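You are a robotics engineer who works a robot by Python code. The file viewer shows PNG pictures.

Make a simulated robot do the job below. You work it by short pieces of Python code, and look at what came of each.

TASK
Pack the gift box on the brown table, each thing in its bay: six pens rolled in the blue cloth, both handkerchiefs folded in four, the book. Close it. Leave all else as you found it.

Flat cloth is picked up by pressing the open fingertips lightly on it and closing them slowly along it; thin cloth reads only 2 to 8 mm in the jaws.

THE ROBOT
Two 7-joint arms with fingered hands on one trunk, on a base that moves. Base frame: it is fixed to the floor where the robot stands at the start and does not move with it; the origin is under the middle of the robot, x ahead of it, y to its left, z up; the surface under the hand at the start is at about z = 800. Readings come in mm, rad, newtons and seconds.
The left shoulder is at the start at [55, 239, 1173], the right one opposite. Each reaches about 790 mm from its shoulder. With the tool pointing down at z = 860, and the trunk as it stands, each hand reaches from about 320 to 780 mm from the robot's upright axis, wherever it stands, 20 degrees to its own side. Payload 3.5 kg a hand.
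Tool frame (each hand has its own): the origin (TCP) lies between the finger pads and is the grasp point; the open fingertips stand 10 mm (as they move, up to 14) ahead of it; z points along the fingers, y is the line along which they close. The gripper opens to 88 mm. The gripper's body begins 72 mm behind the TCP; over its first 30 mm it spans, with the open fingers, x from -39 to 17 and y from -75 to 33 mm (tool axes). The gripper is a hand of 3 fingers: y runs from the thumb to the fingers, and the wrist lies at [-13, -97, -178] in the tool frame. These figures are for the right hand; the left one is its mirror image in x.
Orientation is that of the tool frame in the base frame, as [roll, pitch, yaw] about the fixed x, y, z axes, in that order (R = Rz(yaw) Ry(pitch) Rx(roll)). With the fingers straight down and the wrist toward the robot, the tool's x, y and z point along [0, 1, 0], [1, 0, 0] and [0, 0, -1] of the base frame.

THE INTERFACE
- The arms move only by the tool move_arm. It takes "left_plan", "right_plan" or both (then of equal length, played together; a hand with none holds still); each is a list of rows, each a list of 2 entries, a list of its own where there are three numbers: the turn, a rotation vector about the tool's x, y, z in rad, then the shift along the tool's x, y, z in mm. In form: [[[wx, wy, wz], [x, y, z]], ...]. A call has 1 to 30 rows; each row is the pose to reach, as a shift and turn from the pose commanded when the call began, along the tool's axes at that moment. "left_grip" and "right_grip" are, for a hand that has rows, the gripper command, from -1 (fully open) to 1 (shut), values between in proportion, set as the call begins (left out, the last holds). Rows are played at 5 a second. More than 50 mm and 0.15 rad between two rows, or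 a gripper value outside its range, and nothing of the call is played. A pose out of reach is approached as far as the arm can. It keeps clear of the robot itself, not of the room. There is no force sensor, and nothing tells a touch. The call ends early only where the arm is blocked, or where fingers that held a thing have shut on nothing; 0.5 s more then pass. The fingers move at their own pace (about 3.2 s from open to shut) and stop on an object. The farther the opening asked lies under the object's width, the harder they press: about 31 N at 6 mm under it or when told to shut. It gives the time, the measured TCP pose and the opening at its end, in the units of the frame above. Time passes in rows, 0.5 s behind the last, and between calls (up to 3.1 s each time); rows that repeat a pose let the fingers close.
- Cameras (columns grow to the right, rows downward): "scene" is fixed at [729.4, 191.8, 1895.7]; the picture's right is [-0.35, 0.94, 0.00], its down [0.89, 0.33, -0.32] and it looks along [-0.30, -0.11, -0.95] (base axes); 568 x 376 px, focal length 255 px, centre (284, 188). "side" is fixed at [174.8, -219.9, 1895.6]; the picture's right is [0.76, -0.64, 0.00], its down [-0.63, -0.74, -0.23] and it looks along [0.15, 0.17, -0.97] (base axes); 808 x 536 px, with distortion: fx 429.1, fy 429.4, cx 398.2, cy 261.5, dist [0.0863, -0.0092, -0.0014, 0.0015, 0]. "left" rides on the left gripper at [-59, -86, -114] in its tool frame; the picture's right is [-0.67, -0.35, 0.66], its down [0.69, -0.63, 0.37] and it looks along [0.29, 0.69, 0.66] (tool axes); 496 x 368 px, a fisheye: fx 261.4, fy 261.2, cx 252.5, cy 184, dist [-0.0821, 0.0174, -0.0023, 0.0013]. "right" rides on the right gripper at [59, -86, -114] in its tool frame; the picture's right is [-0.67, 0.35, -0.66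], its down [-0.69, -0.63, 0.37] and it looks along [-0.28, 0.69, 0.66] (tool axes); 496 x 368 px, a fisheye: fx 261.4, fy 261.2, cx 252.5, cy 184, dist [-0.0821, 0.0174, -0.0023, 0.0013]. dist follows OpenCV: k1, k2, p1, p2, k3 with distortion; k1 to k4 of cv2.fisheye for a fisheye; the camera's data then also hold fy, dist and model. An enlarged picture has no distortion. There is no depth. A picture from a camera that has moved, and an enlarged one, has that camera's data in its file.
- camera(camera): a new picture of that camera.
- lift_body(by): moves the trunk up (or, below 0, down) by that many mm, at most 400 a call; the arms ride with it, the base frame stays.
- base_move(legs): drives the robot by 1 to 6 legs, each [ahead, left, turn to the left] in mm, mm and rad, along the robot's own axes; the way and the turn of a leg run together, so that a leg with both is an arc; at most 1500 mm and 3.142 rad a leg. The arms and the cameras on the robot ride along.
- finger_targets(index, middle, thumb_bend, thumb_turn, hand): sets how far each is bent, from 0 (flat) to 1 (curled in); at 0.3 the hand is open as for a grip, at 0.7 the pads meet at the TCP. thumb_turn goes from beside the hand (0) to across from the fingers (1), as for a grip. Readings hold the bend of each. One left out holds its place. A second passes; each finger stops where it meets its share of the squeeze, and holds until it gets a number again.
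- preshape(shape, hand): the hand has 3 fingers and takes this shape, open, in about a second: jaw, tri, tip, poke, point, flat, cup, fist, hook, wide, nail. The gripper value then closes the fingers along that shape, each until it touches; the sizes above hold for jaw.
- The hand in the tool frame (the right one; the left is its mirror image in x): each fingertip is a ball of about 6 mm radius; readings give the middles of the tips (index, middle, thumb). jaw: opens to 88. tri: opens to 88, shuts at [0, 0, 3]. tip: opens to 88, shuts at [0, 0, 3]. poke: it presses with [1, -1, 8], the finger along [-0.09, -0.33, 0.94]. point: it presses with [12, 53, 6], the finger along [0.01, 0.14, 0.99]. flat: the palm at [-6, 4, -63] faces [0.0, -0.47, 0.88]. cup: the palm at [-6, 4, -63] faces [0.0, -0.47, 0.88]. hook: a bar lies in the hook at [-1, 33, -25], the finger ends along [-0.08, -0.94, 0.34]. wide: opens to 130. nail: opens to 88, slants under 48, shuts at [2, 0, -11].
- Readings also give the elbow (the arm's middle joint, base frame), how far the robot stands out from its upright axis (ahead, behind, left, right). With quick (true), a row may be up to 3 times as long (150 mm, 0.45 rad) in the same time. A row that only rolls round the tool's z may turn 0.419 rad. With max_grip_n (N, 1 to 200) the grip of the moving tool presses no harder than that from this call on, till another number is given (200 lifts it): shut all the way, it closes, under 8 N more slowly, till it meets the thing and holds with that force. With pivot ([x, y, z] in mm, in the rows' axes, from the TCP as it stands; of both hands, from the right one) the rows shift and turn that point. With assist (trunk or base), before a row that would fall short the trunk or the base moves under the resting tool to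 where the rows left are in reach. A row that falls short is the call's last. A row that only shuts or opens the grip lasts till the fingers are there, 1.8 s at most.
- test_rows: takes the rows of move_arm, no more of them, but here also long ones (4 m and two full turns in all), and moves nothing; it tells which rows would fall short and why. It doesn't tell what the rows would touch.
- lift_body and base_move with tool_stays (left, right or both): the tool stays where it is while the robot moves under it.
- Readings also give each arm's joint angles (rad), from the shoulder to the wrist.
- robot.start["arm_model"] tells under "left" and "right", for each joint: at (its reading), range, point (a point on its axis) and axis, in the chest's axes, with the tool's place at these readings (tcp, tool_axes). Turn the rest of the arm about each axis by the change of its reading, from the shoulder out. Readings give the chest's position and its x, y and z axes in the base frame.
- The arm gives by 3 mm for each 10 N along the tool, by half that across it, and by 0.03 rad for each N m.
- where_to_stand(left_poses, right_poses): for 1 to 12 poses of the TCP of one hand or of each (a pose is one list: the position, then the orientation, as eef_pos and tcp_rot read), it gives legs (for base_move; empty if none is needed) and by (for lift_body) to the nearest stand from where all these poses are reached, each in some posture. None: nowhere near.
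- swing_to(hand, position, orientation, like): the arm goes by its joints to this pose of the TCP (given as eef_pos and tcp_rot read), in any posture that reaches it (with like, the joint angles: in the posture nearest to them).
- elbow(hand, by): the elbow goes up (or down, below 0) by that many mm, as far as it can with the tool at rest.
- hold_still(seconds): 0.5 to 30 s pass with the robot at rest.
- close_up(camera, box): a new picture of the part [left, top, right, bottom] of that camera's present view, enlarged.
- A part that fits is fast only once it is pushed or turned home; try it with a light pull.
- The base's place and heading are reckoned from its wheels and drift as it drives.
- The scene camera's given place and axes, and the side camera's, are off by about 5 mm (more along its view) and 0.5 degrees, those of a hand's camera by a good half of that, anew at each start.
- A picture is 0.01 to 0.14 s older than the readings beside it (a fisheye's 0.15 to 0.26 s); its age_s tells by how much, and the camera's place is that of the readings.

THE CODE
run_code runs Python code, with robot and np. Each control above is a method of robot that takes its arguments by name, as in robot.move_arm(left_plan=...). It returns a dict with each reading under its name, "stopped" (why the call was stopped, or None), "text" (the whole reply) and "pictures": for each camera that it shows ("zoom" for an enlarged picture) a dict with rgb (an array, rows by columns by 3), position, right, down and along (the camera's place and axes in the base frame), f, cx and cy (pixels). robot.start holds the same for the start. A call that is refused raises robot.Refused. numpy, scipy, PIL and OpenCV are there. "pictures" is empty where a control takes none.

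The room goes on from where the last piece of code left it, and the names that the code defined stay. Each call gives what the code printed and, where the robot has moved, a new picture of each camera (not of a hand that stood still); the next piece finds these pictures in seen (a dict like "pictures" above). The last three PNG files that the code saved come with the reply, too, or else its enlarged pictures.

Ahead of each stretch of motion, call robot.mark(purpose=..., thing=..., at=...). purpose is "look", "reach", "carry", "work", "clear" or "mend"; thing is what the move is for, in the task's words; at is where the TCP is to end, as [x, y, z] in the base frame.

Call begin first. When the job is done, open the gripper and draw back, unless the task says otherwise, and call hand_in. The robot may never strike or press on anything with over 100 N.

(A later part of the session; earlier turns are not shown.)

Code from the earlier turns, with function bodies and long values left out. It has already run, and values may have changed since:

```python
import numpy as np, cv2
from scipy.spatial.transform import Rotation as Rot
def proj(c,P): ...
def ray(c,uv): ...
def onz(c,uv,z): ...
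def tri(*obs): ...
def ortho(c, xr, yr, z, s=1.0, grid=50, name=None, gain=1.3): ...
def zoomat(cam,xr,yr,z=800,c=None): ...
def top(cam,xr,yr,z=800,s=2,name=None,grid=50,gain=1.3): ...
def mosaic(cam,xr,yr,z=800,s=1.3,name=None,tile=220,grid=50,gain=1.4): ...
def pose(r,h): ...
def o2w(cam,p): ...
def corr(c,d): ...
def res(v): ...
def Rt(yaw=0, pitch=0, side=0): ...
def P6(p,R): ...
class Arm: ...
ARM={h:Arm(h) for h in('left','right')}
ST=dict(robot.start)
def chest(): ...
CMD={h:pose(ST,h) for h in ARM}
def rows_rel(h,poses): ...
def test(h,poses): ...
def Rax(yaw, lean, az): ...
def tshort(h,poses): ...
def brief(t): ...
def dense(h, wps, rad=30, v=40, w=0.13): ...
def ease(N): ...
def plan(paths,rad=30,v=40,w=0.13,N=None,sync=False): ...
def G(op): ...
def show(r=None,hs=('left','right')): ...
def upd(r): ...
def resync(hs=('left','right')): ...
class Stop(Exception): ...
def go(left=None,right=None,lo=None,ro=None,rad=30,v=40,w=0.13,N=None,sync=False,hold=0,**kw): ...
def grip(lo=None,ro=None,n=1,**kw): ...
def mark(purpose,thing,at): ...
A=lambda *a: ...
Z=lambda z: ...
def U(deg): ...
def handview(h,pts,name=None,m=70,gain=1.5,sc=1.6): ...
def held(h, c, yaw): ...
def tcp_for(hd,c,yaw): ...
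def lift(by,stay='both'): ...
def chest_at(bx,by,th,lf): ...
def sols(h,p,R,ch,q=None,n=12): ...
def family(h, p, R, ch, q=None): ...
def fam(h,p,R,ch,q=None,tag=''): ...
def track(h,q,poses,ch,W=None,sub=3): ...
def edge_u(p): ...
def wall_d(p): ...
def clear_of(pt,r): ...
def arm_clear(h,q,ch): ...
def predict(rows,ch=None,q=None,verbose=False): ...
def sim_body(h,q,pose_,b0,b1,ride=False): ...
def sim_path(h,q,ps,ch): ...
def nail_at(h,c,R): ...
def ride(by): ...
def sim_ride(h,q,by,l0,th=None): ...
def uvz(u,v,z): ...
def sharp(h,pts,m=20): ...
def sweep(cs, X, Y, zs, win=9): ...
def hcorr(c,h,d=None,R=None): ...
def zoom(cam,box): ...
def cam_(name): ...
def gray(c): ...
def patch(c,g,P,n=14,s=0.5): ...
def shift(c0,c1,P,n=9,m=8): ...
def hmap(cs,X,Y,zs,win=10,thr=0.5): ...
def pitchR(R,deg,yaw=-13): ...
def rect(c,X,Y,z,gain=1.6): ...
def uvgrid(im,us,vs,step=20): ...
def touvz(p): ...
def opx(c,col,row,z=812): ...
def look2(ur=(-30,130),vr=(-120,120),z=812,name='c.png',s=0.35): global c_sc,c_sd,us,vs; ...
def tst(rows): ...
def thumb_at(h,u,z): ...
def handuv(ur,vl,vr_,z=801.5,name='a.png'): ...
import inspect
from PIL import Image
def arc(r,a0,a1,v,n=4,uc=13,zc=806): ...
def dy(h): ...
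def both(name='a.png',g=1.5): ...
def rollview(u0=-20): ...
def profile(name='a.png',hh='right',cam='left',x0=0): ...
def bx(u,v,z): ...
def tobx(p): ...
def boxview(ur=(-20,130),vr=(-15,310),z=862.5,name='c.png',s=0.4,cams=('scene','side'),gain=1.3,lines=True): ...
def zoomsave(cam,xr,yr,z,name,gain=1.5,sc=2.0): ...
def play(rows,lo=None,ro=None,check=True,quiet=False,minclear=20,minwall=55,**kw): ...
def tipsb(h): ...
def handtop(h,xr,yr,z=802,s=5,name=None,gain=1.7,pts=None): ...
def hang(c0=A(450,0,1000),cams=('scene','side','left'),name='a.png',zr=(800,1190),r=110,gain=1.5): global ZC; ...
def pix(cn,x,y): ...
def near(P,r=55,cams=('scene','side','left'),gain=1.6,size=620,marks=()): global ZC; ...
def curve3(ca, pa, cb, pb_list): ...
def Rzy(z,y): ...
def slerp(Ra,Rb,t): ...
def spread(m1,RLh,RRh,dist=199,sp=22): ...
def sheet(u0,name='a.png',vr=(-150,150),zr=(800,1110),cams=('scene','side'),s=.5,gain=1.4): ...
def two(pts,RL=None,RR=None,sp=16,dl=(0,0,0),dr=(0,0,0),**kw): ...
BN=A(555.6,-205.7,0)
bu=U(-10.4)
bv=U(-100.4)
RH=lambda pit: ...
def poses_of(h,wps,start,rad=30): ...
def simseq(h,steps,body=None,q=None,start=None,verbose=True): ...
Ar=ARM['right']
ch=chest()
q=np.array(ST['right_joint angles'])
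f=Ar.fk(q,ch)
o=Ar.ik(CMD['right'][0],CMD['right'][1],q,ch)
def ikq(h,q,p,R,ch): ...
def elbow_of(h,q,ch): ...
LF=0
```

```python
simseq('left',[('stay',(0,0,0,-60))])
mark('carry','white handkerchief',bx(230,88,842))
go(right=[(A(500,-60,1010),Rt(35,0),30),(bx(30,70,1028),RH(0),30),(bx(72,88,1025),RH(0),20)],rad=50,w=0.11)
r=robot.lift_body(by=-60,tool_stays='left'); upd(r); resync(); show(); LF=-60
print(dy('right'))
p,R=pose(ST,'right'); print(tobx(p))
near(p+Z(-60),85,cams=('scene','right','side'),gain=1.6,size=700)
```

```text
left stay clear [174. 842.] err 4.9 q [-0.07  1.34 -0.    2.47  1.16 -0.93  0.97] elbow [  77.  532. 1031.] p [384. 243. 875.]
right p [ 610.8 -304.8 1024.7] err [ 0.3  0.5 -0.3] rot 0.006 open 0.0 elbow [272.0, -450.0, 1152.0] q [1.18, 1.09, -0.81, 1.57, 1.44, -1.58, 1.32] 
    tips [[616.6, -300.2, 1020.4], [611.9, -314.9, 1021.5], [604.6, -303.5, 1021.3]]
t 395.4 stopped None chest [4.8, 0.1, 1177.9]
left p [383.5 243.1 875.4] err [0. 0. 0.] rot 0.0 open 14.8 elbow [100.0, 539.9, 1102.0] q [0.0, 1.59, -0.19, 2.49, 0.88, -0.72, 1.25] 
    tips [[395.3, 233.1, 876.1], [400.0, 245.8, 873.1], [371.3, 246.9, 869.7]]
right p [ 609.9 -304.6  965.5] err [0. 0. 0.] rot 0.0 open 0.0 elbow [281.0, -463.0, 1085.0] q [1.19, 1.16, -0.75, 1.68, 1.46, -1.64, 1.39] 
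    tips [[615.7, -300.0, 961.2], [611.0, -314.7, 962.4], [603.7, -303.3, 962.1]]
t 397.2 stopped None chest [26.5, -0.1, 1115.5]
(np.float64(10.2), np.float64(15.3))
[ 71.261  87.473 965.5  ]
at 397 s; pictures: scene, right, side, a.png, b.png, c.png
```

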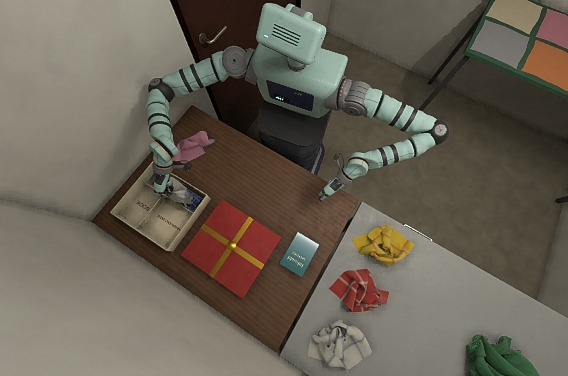

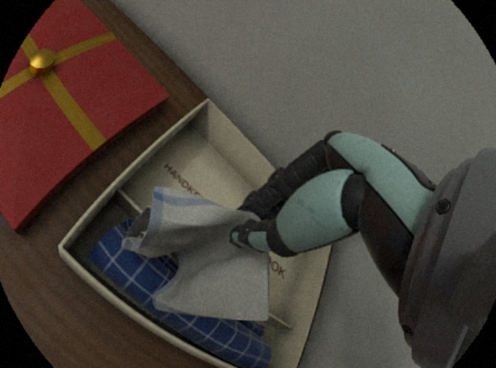

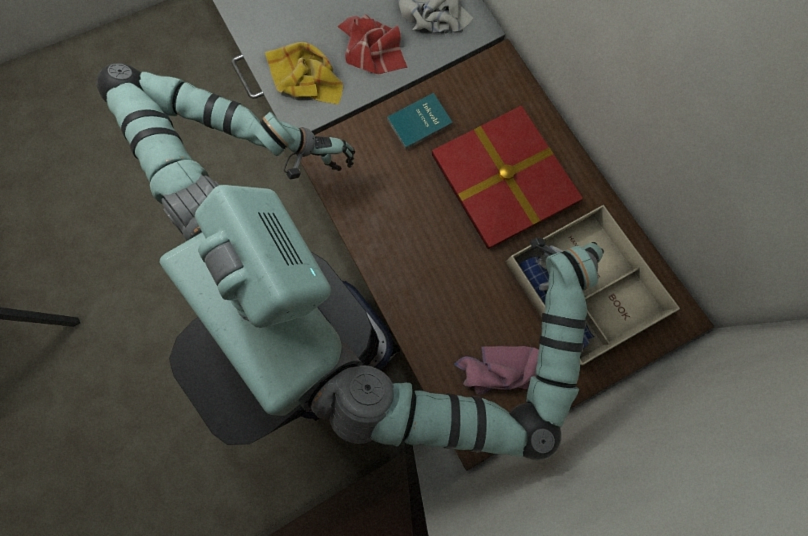

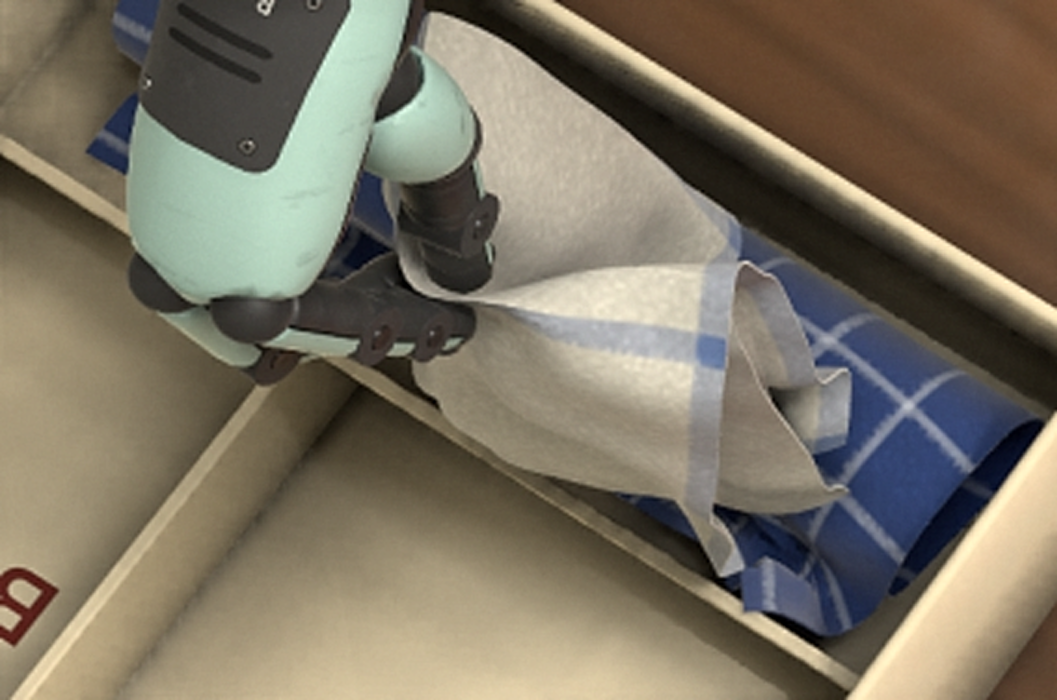

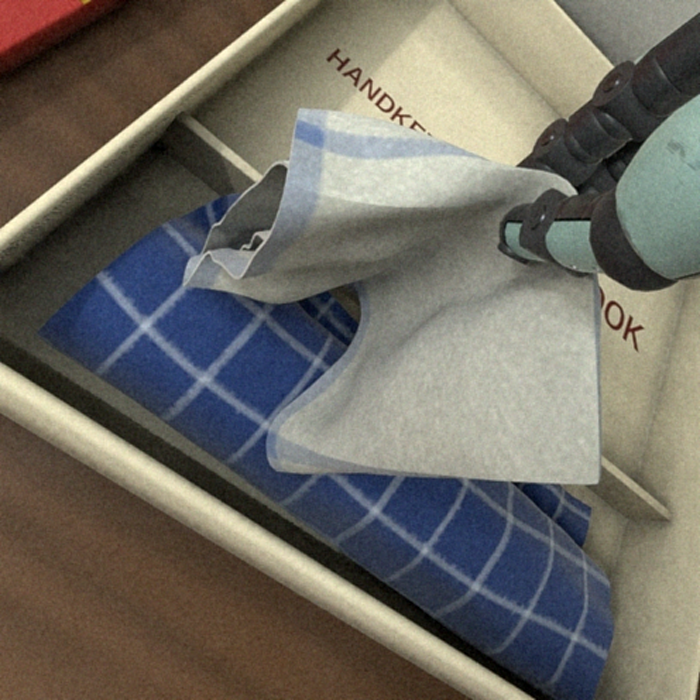

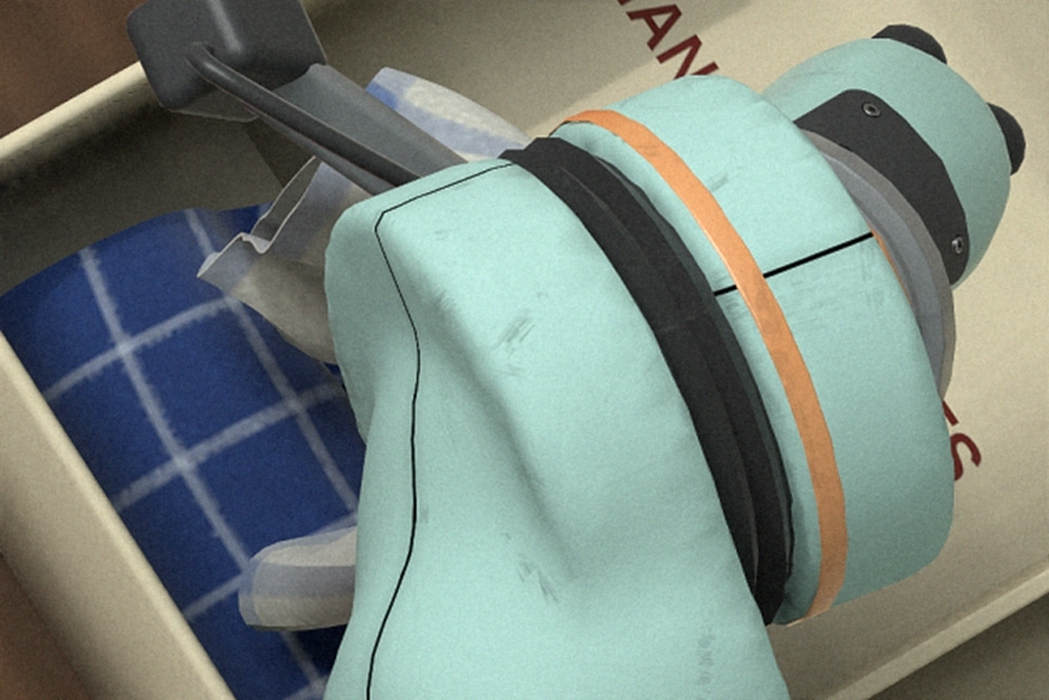

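```python
go(right=[(bx(108,86,952),RH(0),12),(bx(128,86,925),RH(2),10),(bx(178,86,882),RH(7),12)],rad=20)
print(dy('right'))
p,R=pose(ST,'right')
near(bx(150,88,830),90,cams=('scene','right'),gain=1.5,size=700)
```

```text
right p [ 715.3 -322.5  882. ] err [ 0.1 -0.1  0. ] rot 0.007 open 0.0 elbow [322.0, -404.0, 1037.0] q [1.19, 0.87, -0.79, 1.15, 1.08, -1.18, 1.04] 
    tips [[721.6, -317.9, 878.4], [716.8, -332.6, 879.1], [709.6, -321.2, 877.9]]
t 400.5 stopped None chest [26.8, -0.1, 1115.5]
(np.float64(10.2), np.float64(15.3))
at 401 s; pictures: scene, right, side, a.png, b.png
```

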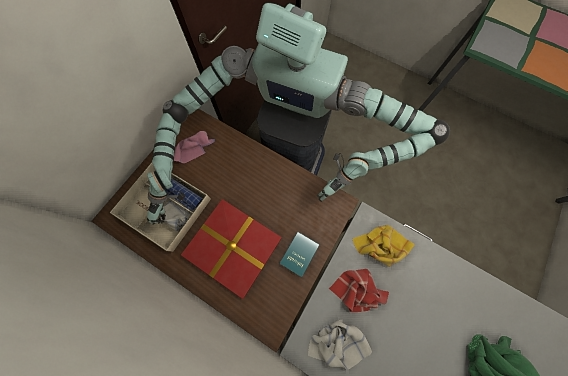

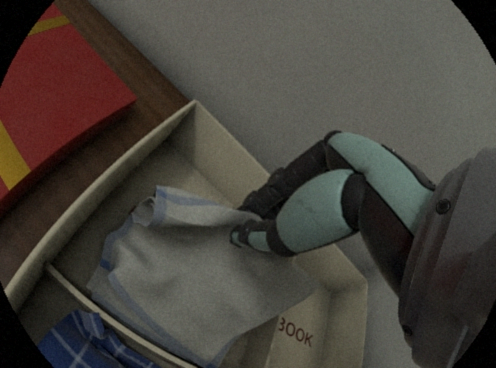

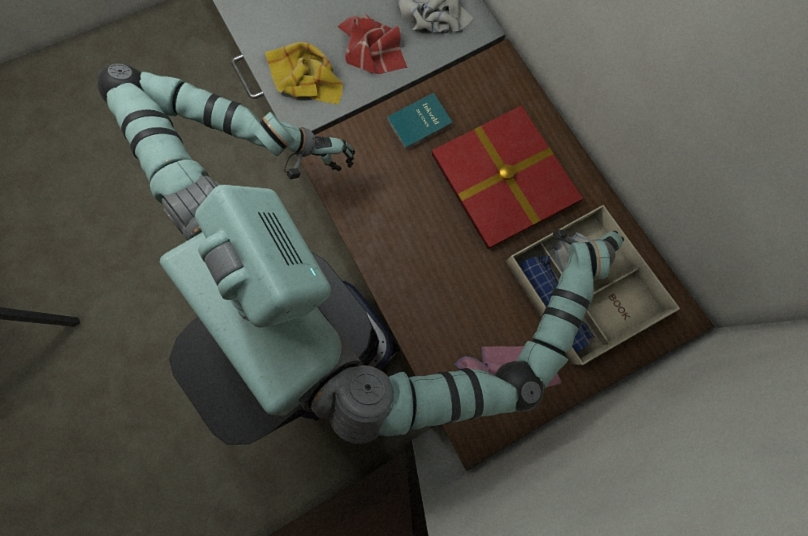

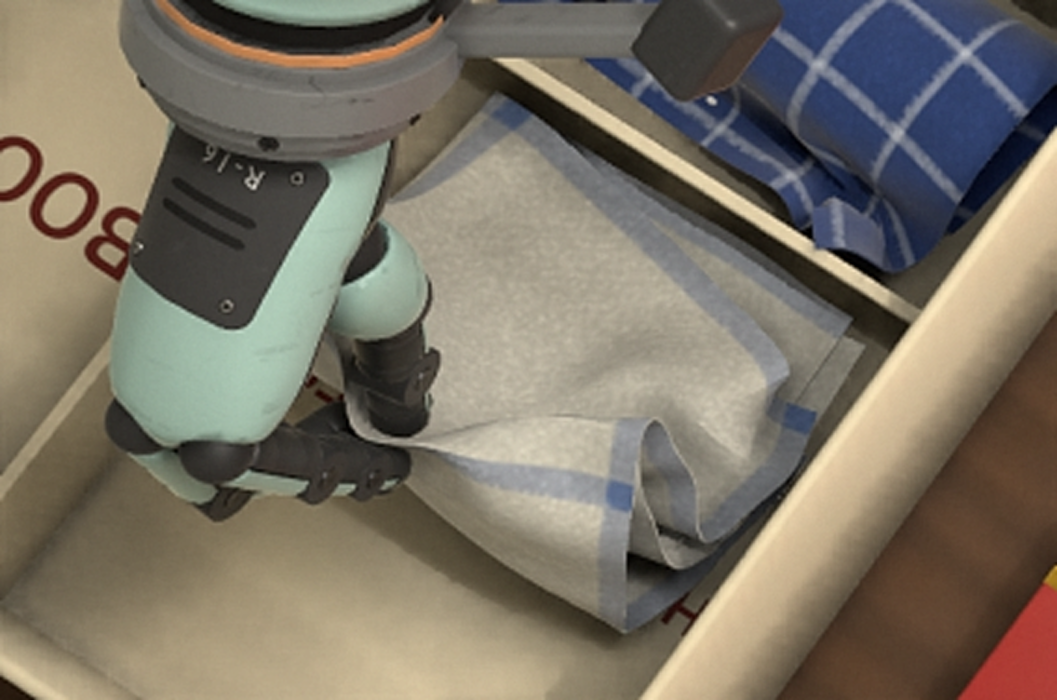

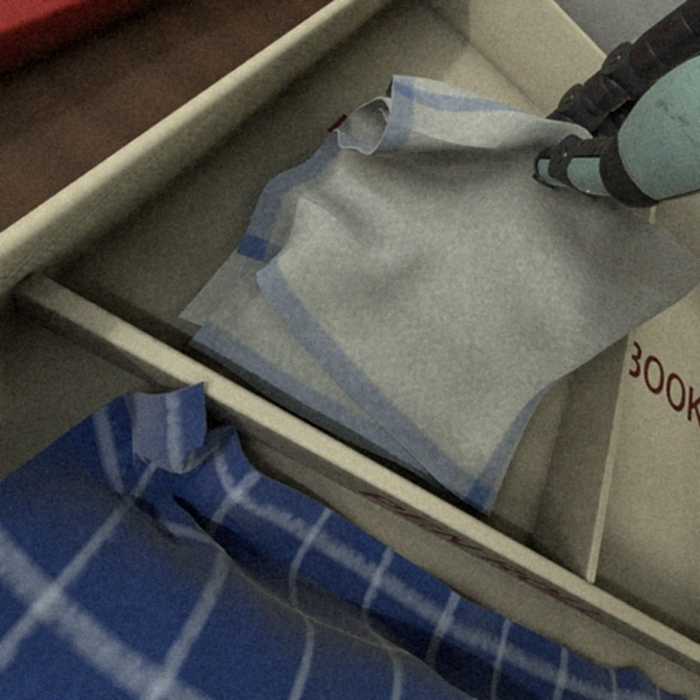

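```python
go(right=[(bx(212,87,853),RH(10),10),(bx(231,88,836),RH(10),7)],rad=20)
print(dy('right'))
near(bx(180,88,825),95,cams=('scene','right'),gain=1.5,size=700)
```

```text
right p [ 767.2 -333.3  835.6] err [ 0.3  0.7 -0.4] rot 0.006 open 0.0 elbow [355.0, -337.0, 1032.0] q [1.29, 0.64, -0.82, 0.61, 1.02, -0.83, 0.71] 
    tips [[773.7, -328.8, 832.2], [768.8, -343.4, 832.9], [761.7, -332.1, 831.2]]
t 403.0 stopped None chest [26.8, -0.0, 1115.5]
(np.float64(10.2), np.float64(15.3))
at 403 s; pictures: scene, right, side, a.png, b.png
```

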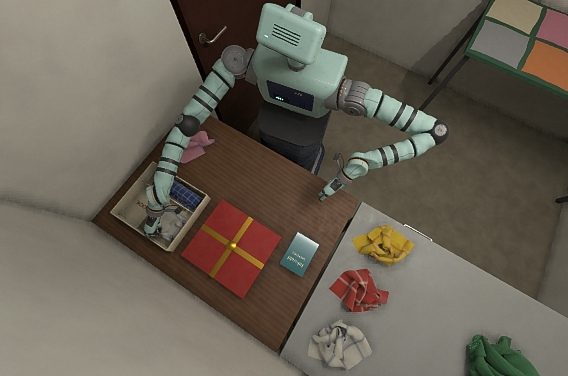

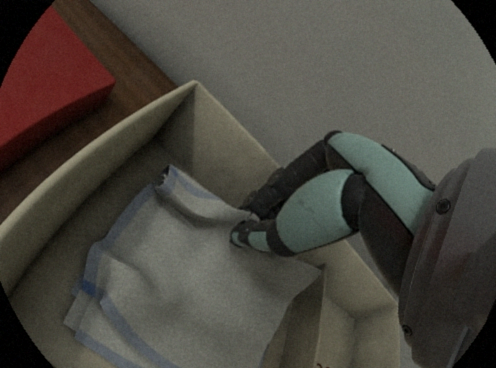

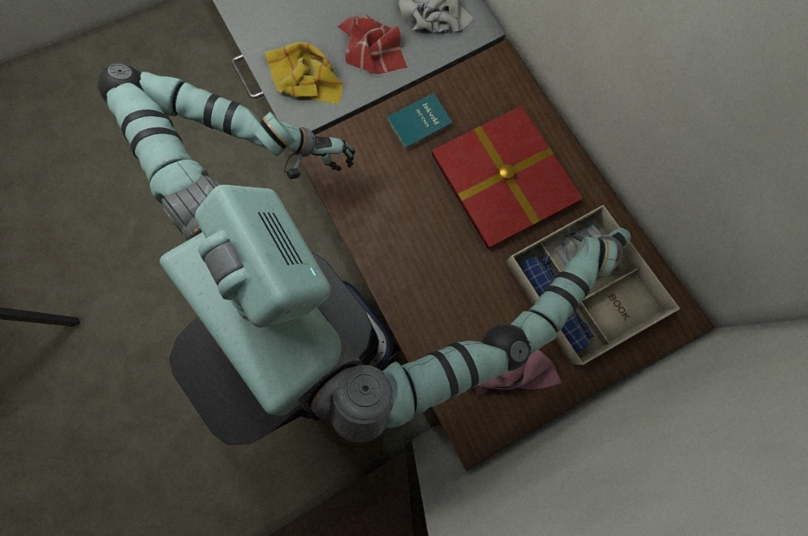

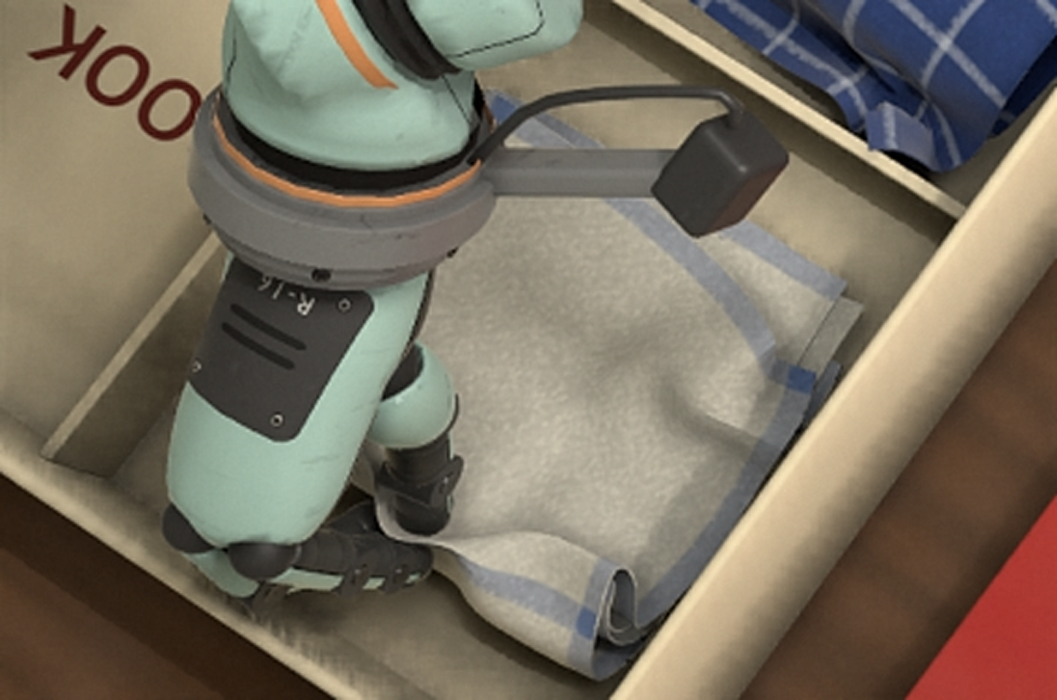

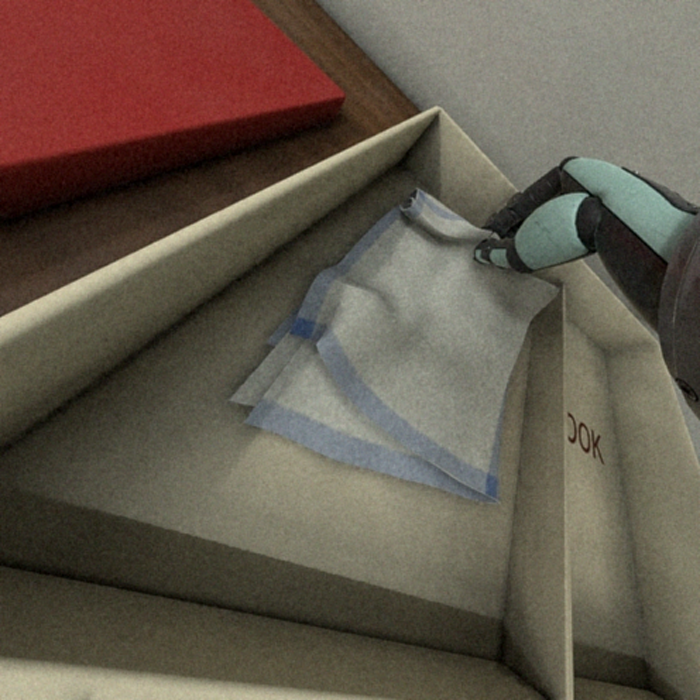

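```python
mark('clear','white handkerchief',bx(205,88,885))
go(right=[(bx(228,88,836),RH(12),1.5)],ro=14,N=4,hold=1,quiet=True,max_grip_n=12)
go(right=[(bx(228,88,858),RH(12),10),(bx(205,88,885),RH(8),14)])
near(bx(185,88,820),85,cams=('scene','right'),gain=1.5,size=700)
```

```text
right p [ 742.  -329.5  884.9] err [ 0.7 -0.2 -0.1] rot 0.004 open 16.0 elbow [338.0, -380.0, 1041.0] q [1.25, 0.79, -0.77, 0.95, 1.06, -1.11, 0.92] 
    tips [[755.5, -327.7, 883.2], [753.7, -340.8, 884.6], [727.7, -327.5, 881.0]]
t 405.9 stopped None chest [26.8, -0.1, 1115.5]
at 406 s; pictures: scene, right, side, a.png, b.png
```

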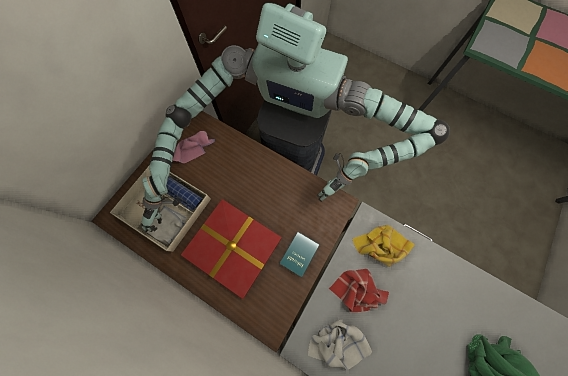

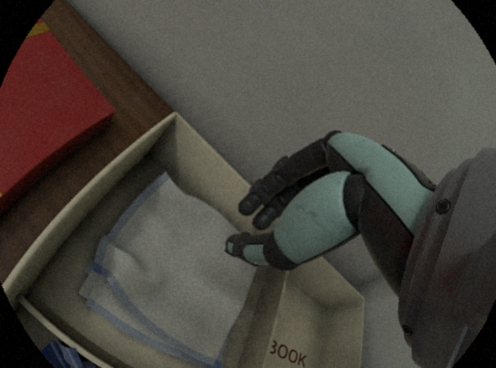

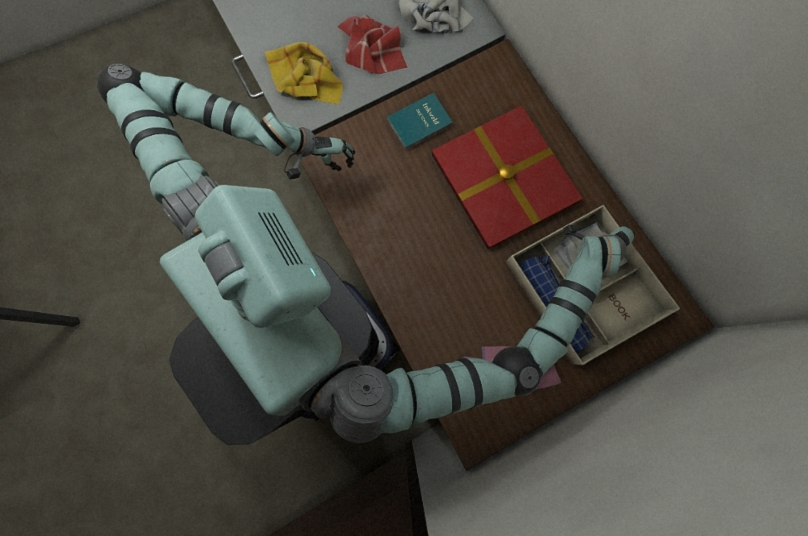

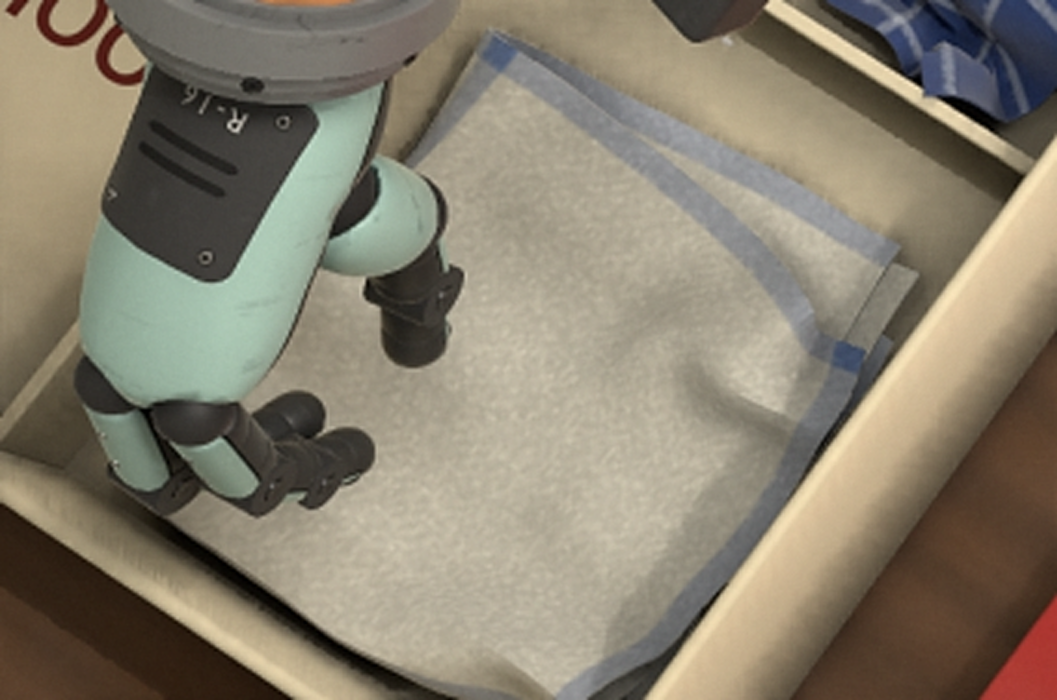

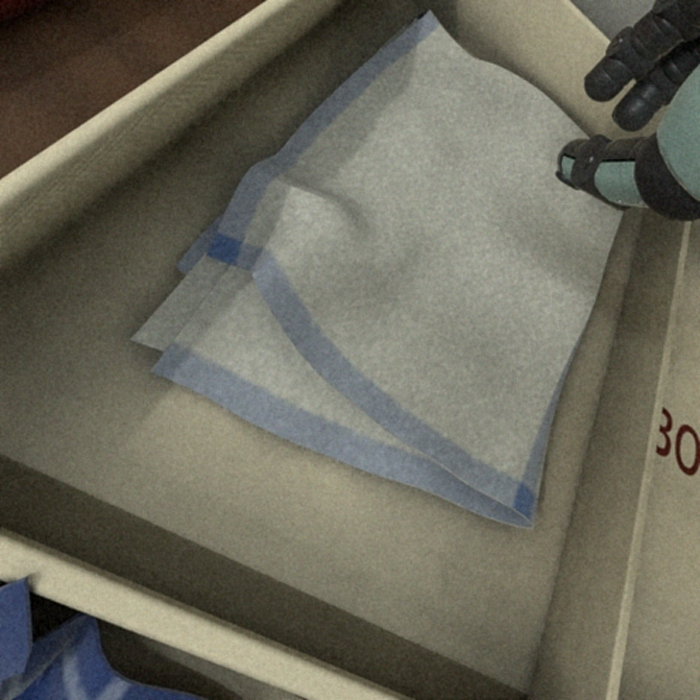

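```python
def boxortho(cn,ur,vr,z,s=0.25,gain=1.6,step=20):
    us=np.arange(ur[1],ur[0],-s); vs=np.arange(vr[0],vr[1],s); UU,VV=np.meshgrid(us,vs,indexing='ij')
    X=BN[0]+UU*bu[0]+VV*bv[0]; Y=BN[1]+UU*bu[1]+VV*bv[1]
    c=zoomat(cn,[X.min(),X.max()],[Y.min(),Y.max()],z) if cn in('scene','side') else handview(cn,[bx(u,v,z) for u in ur for v in vr],None,m=4)
    im=rect(c,X,Y,z,gain).copy(); ov=im.copy()
    for u in range(int(np.ceil(ur[0]/step))*step,ur[1],step):
        r=int((ur[1]-u)/s); cv2.line(ov,(0,r),(im.shape[1],r),(255,255,0),1)
        for I in(im,ov): cv2.putText(I,str(u),(2,r-2),0,.4,(255,0,0),1)
    for v in range(int(np.ceil(vr[0]/step))*step,vr[1],step):
        q=int((v-vr[0])/s); cv2.line(ov,(q,0),(q,im.shape[0]),(255,255,0),1)
        for I in(im,ov): cv2.putText(I,str(v),(q+2,12),0,.4,(255,0,0),1)
    return cv2.addWeighted(im,.75,ov,.25,0)
Image.fromarray(np.hstack([boxortho(c,(90,275),(-5,185),809) for c in('right','scene')])).save('a.png')
near(bx(145,35,810),35,cams=('right',),gain=1.8,size=800); import shutil; 
Image.fromarray(np.hstack([boxortho(c,(90,275),(-5,185),809) for c in('right','scene')])).save('b.png')
```

```text
at 406 s; pictures: a.png, b.png
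```

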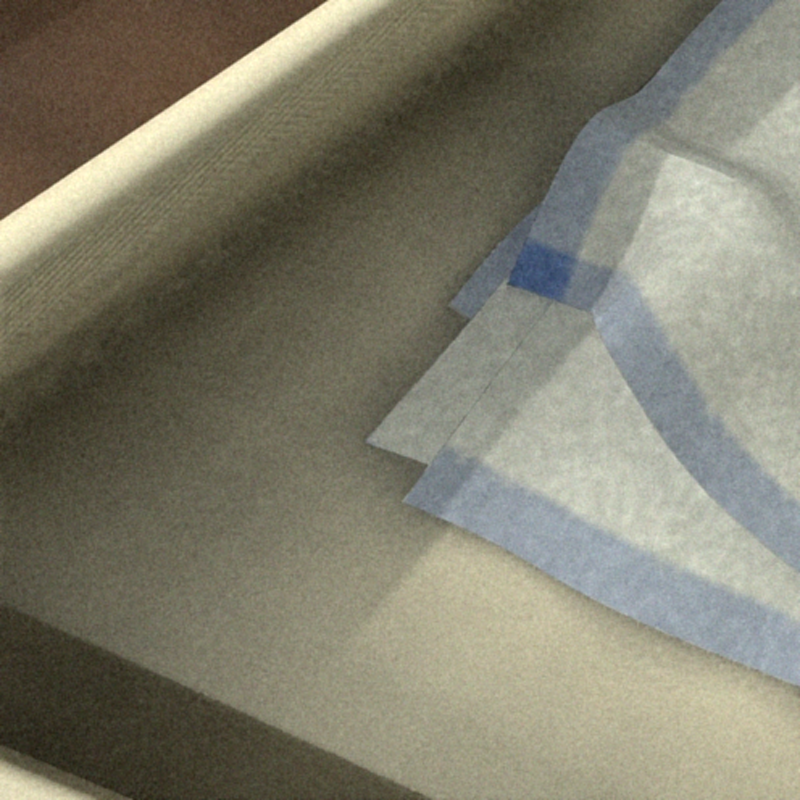

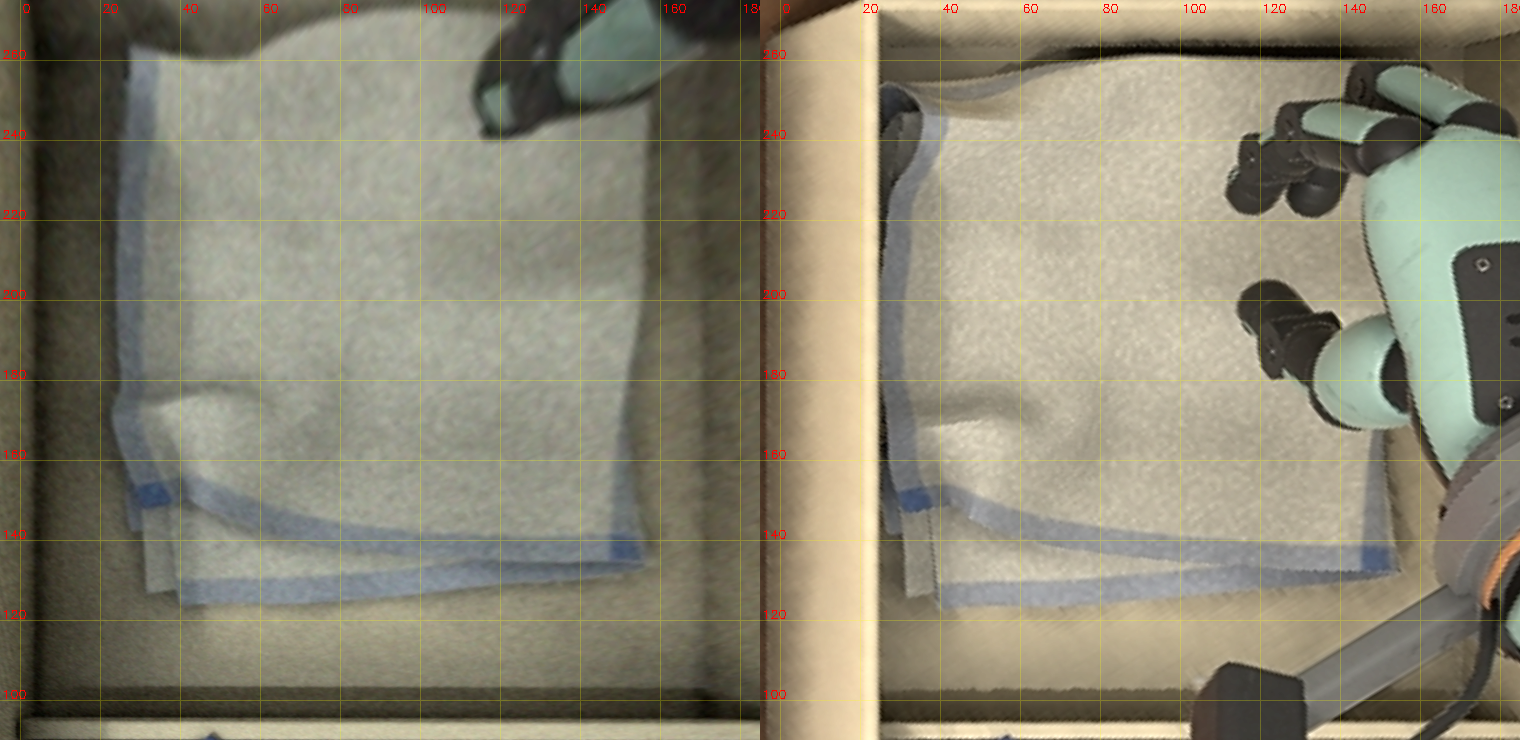

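```python
P01=A(361.3,-327.8,0); yw=-39.3
pp=P01+26*U(yw)+11*U(yw-90)+Z(808.6); RP=Rt(yw,0.5); print(pp)
for lf in(60,):
    q,cur,body=simseq('right',[('path',[(bx(150,70,900),RH(5))]),('ride',(0,0,0,lf)),('path',[(A(480,-290,915),Rt(-25,0)),(pp+Z(50),RP),(pp,RP)]),
      ('path',[(pp+A(12,10,60),Rt(-28,0)),(A(430,-220,1000),Rt(25,5)),(A(450,0,1180),Rt(80,20))])])
    simseq('left',[('stay',(0,0,0,lf))])
print('no trunk move')
q,cur,body=simseq('right',[('path',[(bx(150,70,900),RH(5)),(A(480,-290,900),Rt(-25,0)),(pp+Z(50),RP),(pp,RP)]),
      ('path',[(pp+A(12,10,60),Rt(-28,0)),(A(430,-220,1000),Rt(25,5)),(A(450,0,1180),Rt(80,20))])])
```

```text
[ 374.453 -352.78   808.6  ]
right path clear [184. 118.] err 0.3 q [ 1.18  0.92 -0.75  1.34  1.14 -1.38  1.18] elbow [ 320. -416. 1038.] p [ 690. -302.  900.]
right ride clear [189. 119.] err 0.0 q [ 1.16  0.83 -0.79  1.17  1.13 -1.3   1.09] elbow [ 310. -396. 1107.] p [ 690. -302.  960.]
right path clear [133. -23.] err 0.3 q [ 0.4   1.28 -0.88  2.24  0.85 -1.73  2.37] elbow [ 127. -518. 1077.] p [ 374. -353.  809.]
right path clear [138. -29.] err 0.3 q [ 1.4   0.84 -0.67  1.83  2.12 -1.28  0.21] elbow [ 330. -380. 1175.] p [ 450.    0. 1180.]
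left stay clear [175. 841.] err 3.5 q [-0.03  1.12 -0.23  2.32  1.   -0.92  0.84] elbow [  55.  507. 1032.] p [384. 243. 875.]
no trunk move
right path clear [ 55. -24.] err 3.7 q [ 0.06  0.8  -0.09  2.43  0.99 -2.23  1.97] elbow [  69. -457.  891.] p [ 374. -353.  809.]
right path clear [65.  2.] err 12.4 q [ 1.45  0.49 -0.19  1.81  2.14 -1.97  0.65] elbow [ 383. -291. 1069.] p [ 450.    0. 1180.]
at 406 s; pictures: none, as the robot has not moved
```

```python
def swivel(h,q,p,R,ch,dz):
    # move elbow by dz keeping the tool
    q=np.array(q,float); z0=elbow_of(h,q,ch)[2]
    for _ in range(200):
        t,Rc,pts,axs=ARM[h].fk(q,ch); J=np.vstack([np.cross(axs,t-pts).T/200,axs.T]); n=np.linalg.svd(J)[2][-1]
        s=np.sign(dz)*np.sign(elbow_of(h,q+0.01*n,ch)[2]-elbow_of(h,q,ch)[2]); q2,_=ikq(h,q+s*0.03*n,p,R,ch)
        if abs(elbow_of(h,q2,ch)[2]-z0)>abs(dz) or abs(elbow_of(h,q2,ch)[2]-elbow_of(h,q,ch)[2])<0.2: return q2
        q=q2
    return q
for lf in(60,120):
  q,cur,body=simseq('right',[('path',[(bx(120,60,895),RH(5))]),('ride',(0,0,0,lf))],verbose=False)
  for dz in(-70,-110,-140):
    q2=swivel('right',q,cur[0],cur[1],chest_at(*body),dz); print('lift',lf,'dz',dz,elbow_of('right',q2,chest_at(*body)).round(0))
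    simseq('right',[('path',[(A(480,-290,915),Rt(-25,0)),(pp+Z(50),RP),(pp,RP)]),
      ('path',[(pp+A(18,14,50),Rt(-30,0)),(A(450,-180,950),Rt(15,3)),(A(450,0,1180),Rt(80,20))])],body=body,q=q2,start=cur)
```

```text
lift 60 dz -70 [ 292. -364. 1030.]
right path clear [78. 56.] err 0.4 q [-0.02  0.67 -0.19  2.21  0.66 -1.92  1.73] elbow [  37. -424.  930.] p [ 374. -353.  809.]
right path clear [98. 54.] err 0.3 q [ 1.21  0.43 -0.22  1.82  2.02 -1.9   0.47] elbow [ 343. -296. 1083.] p [ 450.    0. 1180.]
lift 60 dz -110 [ 296. -264.  990.]
right path clear [ 49. 226.] err 0.3 q [ 0.01 -0.08  0.25  2.21  0.26 -1.78  0.88] elbow [  39. -224.  869.] p [ 374. -353.  809.]
right path clear [ 56. 226.] err 20.2 q [ 1.2  -0.04  0.17  1.82  2.17 -2.72  0.86] elbow [ 327. -174. 1049.] p [ 450.    0. 1180.]
lift 60 dz -140 [ 296. -264.  990.]
right path clear [ 49. 226.] err 0.3 q [ 0.01 -0.08  0.25  2.21  0.26 -1.78  0.88] elbow [  39. -224.  869.] p [ 374. -353.  809.]
right path clear [ 56. 226.] err 20.2 q [ 1.2  -0.04  0.17  1.82  2.17 -2.72  0.86] elbow [ 327. -174. 1049.] p [ 450.    0. 1180.]
lift 120 dz -70 [ 282. -334. 1097.]
right path clear [124. 100.] err 0.3 q [-0.07  0.47 -0.19  1.96  0.39 -1.64  1.5 ] elbow [  13. -375.  964.] p [ 374. -353.  809.]
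right path clear [127.  93.] err 0.3 q [ 1.01  0.42 -0.31  1.77  1.92 -1.75  0.25] elbow [ 300. -307. 1114.] p [ 450.    0. 1180.]
lift 120 dz -110 [ 285. -266. 1075.]
right path clear [111. 226.] err 0.3 q [-0.07 -0.04  0.19  1.96  0.13 -1.5   0.9 ] elbow [  15. -236.  934.] p [ 374. -353.  809.]
right path clear [113. 226.] err 0.3 q [ 0.97 -0.04  0.1   1.77  1.92 -2.44  0.47] elbow [ 281. -189. 1075.] p [ 450.    0. 1180.]
lift 120 dz -140 [ 285. -266. 1075.]
right path clear [111. 226.] err 0.3 q [-0.07 -0.04  0.19  1.96  0.13 -1.5   0.9 ] elbow [  15. -236.  934.] p [ 374. -353.  809.]
right path clear [113. 226.] err 0.3 q [ 0.97 -0.04  0.1   1.77  1.92 -2.44  0.47] elbow [ 281. -189. 1075.] p [ 450.    0. 1180.]
at 406 s; pictures: none, as the robot has not moved
```

```python
mark('reach','pink handkerchief',pp)
go(right=[(bx(120,70,895),RH(5),30)],quiet=True)
r=robot.lift_body(by=60,tool_stays='left'); upd(r); resync(); LF=0
r=robot.elbow(hand='right',by=-85); upd(r); resync(); show()
Pp=[(A(480,-295,915),Rt(-25,0),40),(pp+A(5,3,55),RP,30),(pp+Z(22),RP,14)]
simseq('right',[('path',[w[:2] for w in Pp]+[(pp,RP)]),('path',[(pp+A(18,14,50),Rt(-30,0)),(A(450,-180,950),Rt(15,3)),(A(450,0,1180),Rt(80,20))])]);
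```

```text
left p [383.2 243.3 874.9] err [0. 0. 0.] rot 0.0 open 14.8 elbow [83.0, 529.0, 1091.0] q [0.09, 1.35, -0.46, 2.33, 0.79, -0.73, 1.09] 
    tips [[395.0, 233.3, 875.6], [399.7, 246.0, 872.6], [371.0, 247.1, 869.2]]
right p [ 661.2 -296.2  954.6] err [0. 0. 0.] rot 0.0 open 16.0 elbow [289.0, -308.0, 997.0] q [0.9, 0.35, 0.07, 1.34, 0.65, -1.69, 0.77] 
    tips [[674.6, -294.4, 952.2], [672.9, -307.5, 953.5], [646.7, -294.2, 951.4]]
t 410.0 stopped None chest [5.0, 0.2, 1177.1]
right path clear [ 43. 180.] err 0.3 q [-0.04  0.17  0.1   2.21  0.4  -1.86  1.19] elbow [  25. -296.  874.] p [ 374. -353.  809.]
right path clear [ 43. 181.] err 0.3 q [ 1.19  0.03  0.11  1.82  2.11 -2.56  0.76] elbow [ 331. -193. 1050.] p [ 450.    0. 1180.]
at 410 s; pictures: scene, right, side
```

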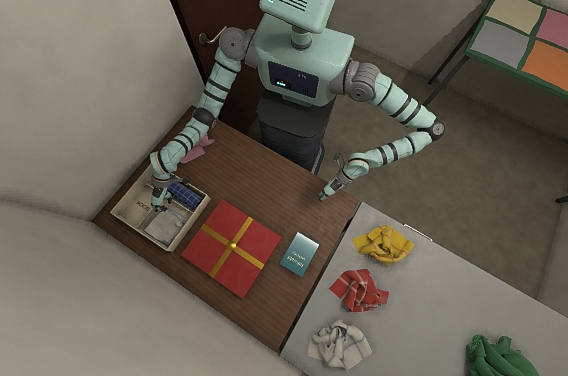

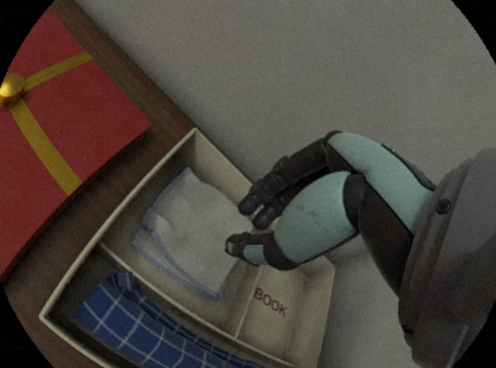

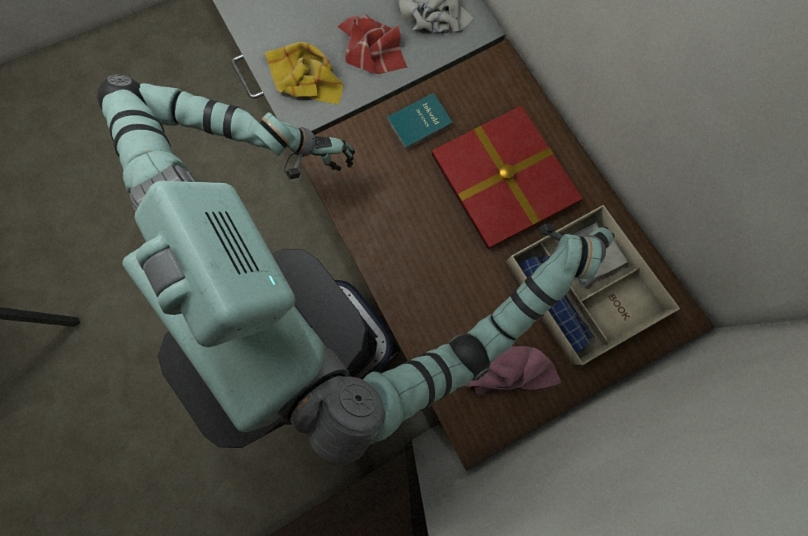

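```python
rows=plan({'right':Pp+[(pp,RP,10)]},rad=45); print(len(rows['right']),tst(rows))
ch=chest(); q=np.array(ST['right_joint angles'])
for p,R in rows['right']:
    q,e=ikq('right',q,p,R,ch); print(p.round(0),elbow_of('right',q,ch).round(0),np.round(arm_clear('right',q,ch)),ARM['right'].fk(q,ch)[2][5].round(0))
```

```text
15 OK
[ 644. -296.  951.] [ 280. -306.  985.] [132. 219.] [ 533. -287. 1120.]
[ 612. -296.  944.] [ 261. -302.  963.] [110. 219.] [ 504. -282. 1115.]
[ 574. -296.  936.] [ 237. -294.  940.] [ 87. 223.] [ 470. -277. 1109.]
[ 536. -295.  927.] [ 213. -282.  921.] [ 68. 229.] [ 436. -272. 1102.]
[ 498. -297.  918.] [ 187. -270.  905.] [ 52. 236.] [ 403. -269. 1095.]
[ 467. -304.  907.] [ 162. -265.  893.] [ 44. 237.] [ 375. -272. 1085.]
[ 443. -315.  896.] [ 137. -266.  884.] [ 47. 231.] [ 352. -277. 1073.]
[ 420. -328.  884.] [ 111. -269.  877.] [ 57. 223.] [ 331. -284. 1061.]
[ 396. -341.  872.] [  84. -273.  873.] [ 73. 214.] [ 310. -292. 1049.]
[ 380. -350.  857.] [  60. -279.  872.] [ 78. 204.] [ 296. -297. 1034.]
[ 377. -352.  845.] [  47. -285.  872.] [ 81. 195.] [ 292. -299. 1021.]
[ 375. -353.  831.] [  37. -291.  873.] [ 83. 187.] [ 291. -300. 1008.]
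[ 374. -353.  821.] [  31. -294.  874.] [ 84. 183.] [ 290. -300.  998.]
[ 374. -353.  813.] [  27. -297.  874.] [ 82. 179.] [ 290. -300.  990.]
[ 374. -353.  809.] [  25. -298.  875.] [ 80. 178.] [ 290. -300.  986.]
at 410 s; pictures: scene, side
```

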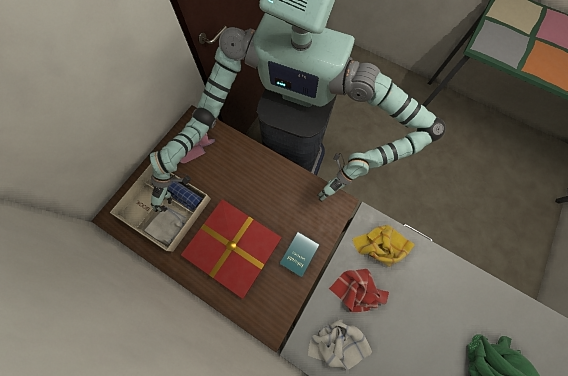

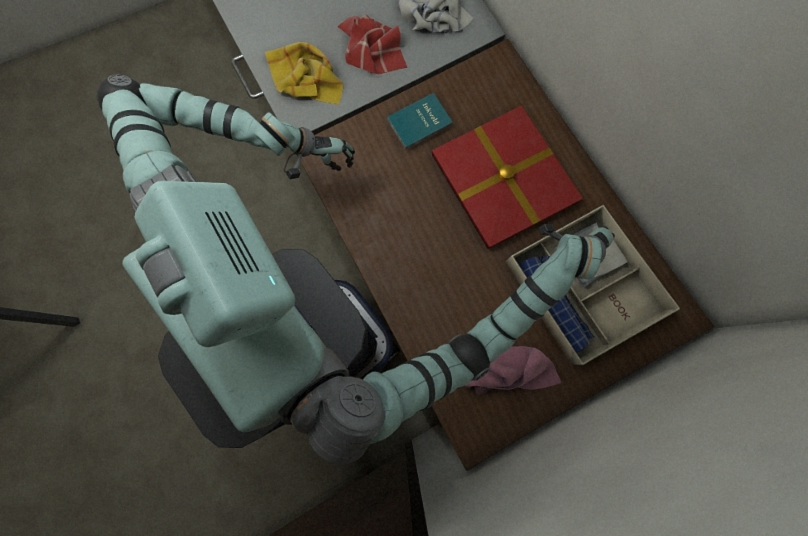

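```python
go(right=Pp,rad=45,ro=28)
handtop('right',(335,420),(-400,-310),name='a.png',s=6,gain=2.0)
handview('right',[A(340,-320,800),A(420,-370,800),A(330,-380,830)],'b.png',m=10,gain=1.9,sc=1.4)
```

```text
right p [ 374.  -353.1  830.9] err [-0.5 -0.3  0.3] rot 0.002 open 29.2 elbow [32.0, -327.0, 881.0] q [-0.01, 0.28, 0.06, 2.25, 0.54, -1.99, 1.34] 
    tips [[393.4, -362.5, 827.4], [383.8, -373.9, 827.3], [358.4, -339.4, 828.5]]
t 412.9 stopped None chest [4.2, 0.3, 1177.2]
at 413 s; pictures: scene, right, side, a.png, b.png
```

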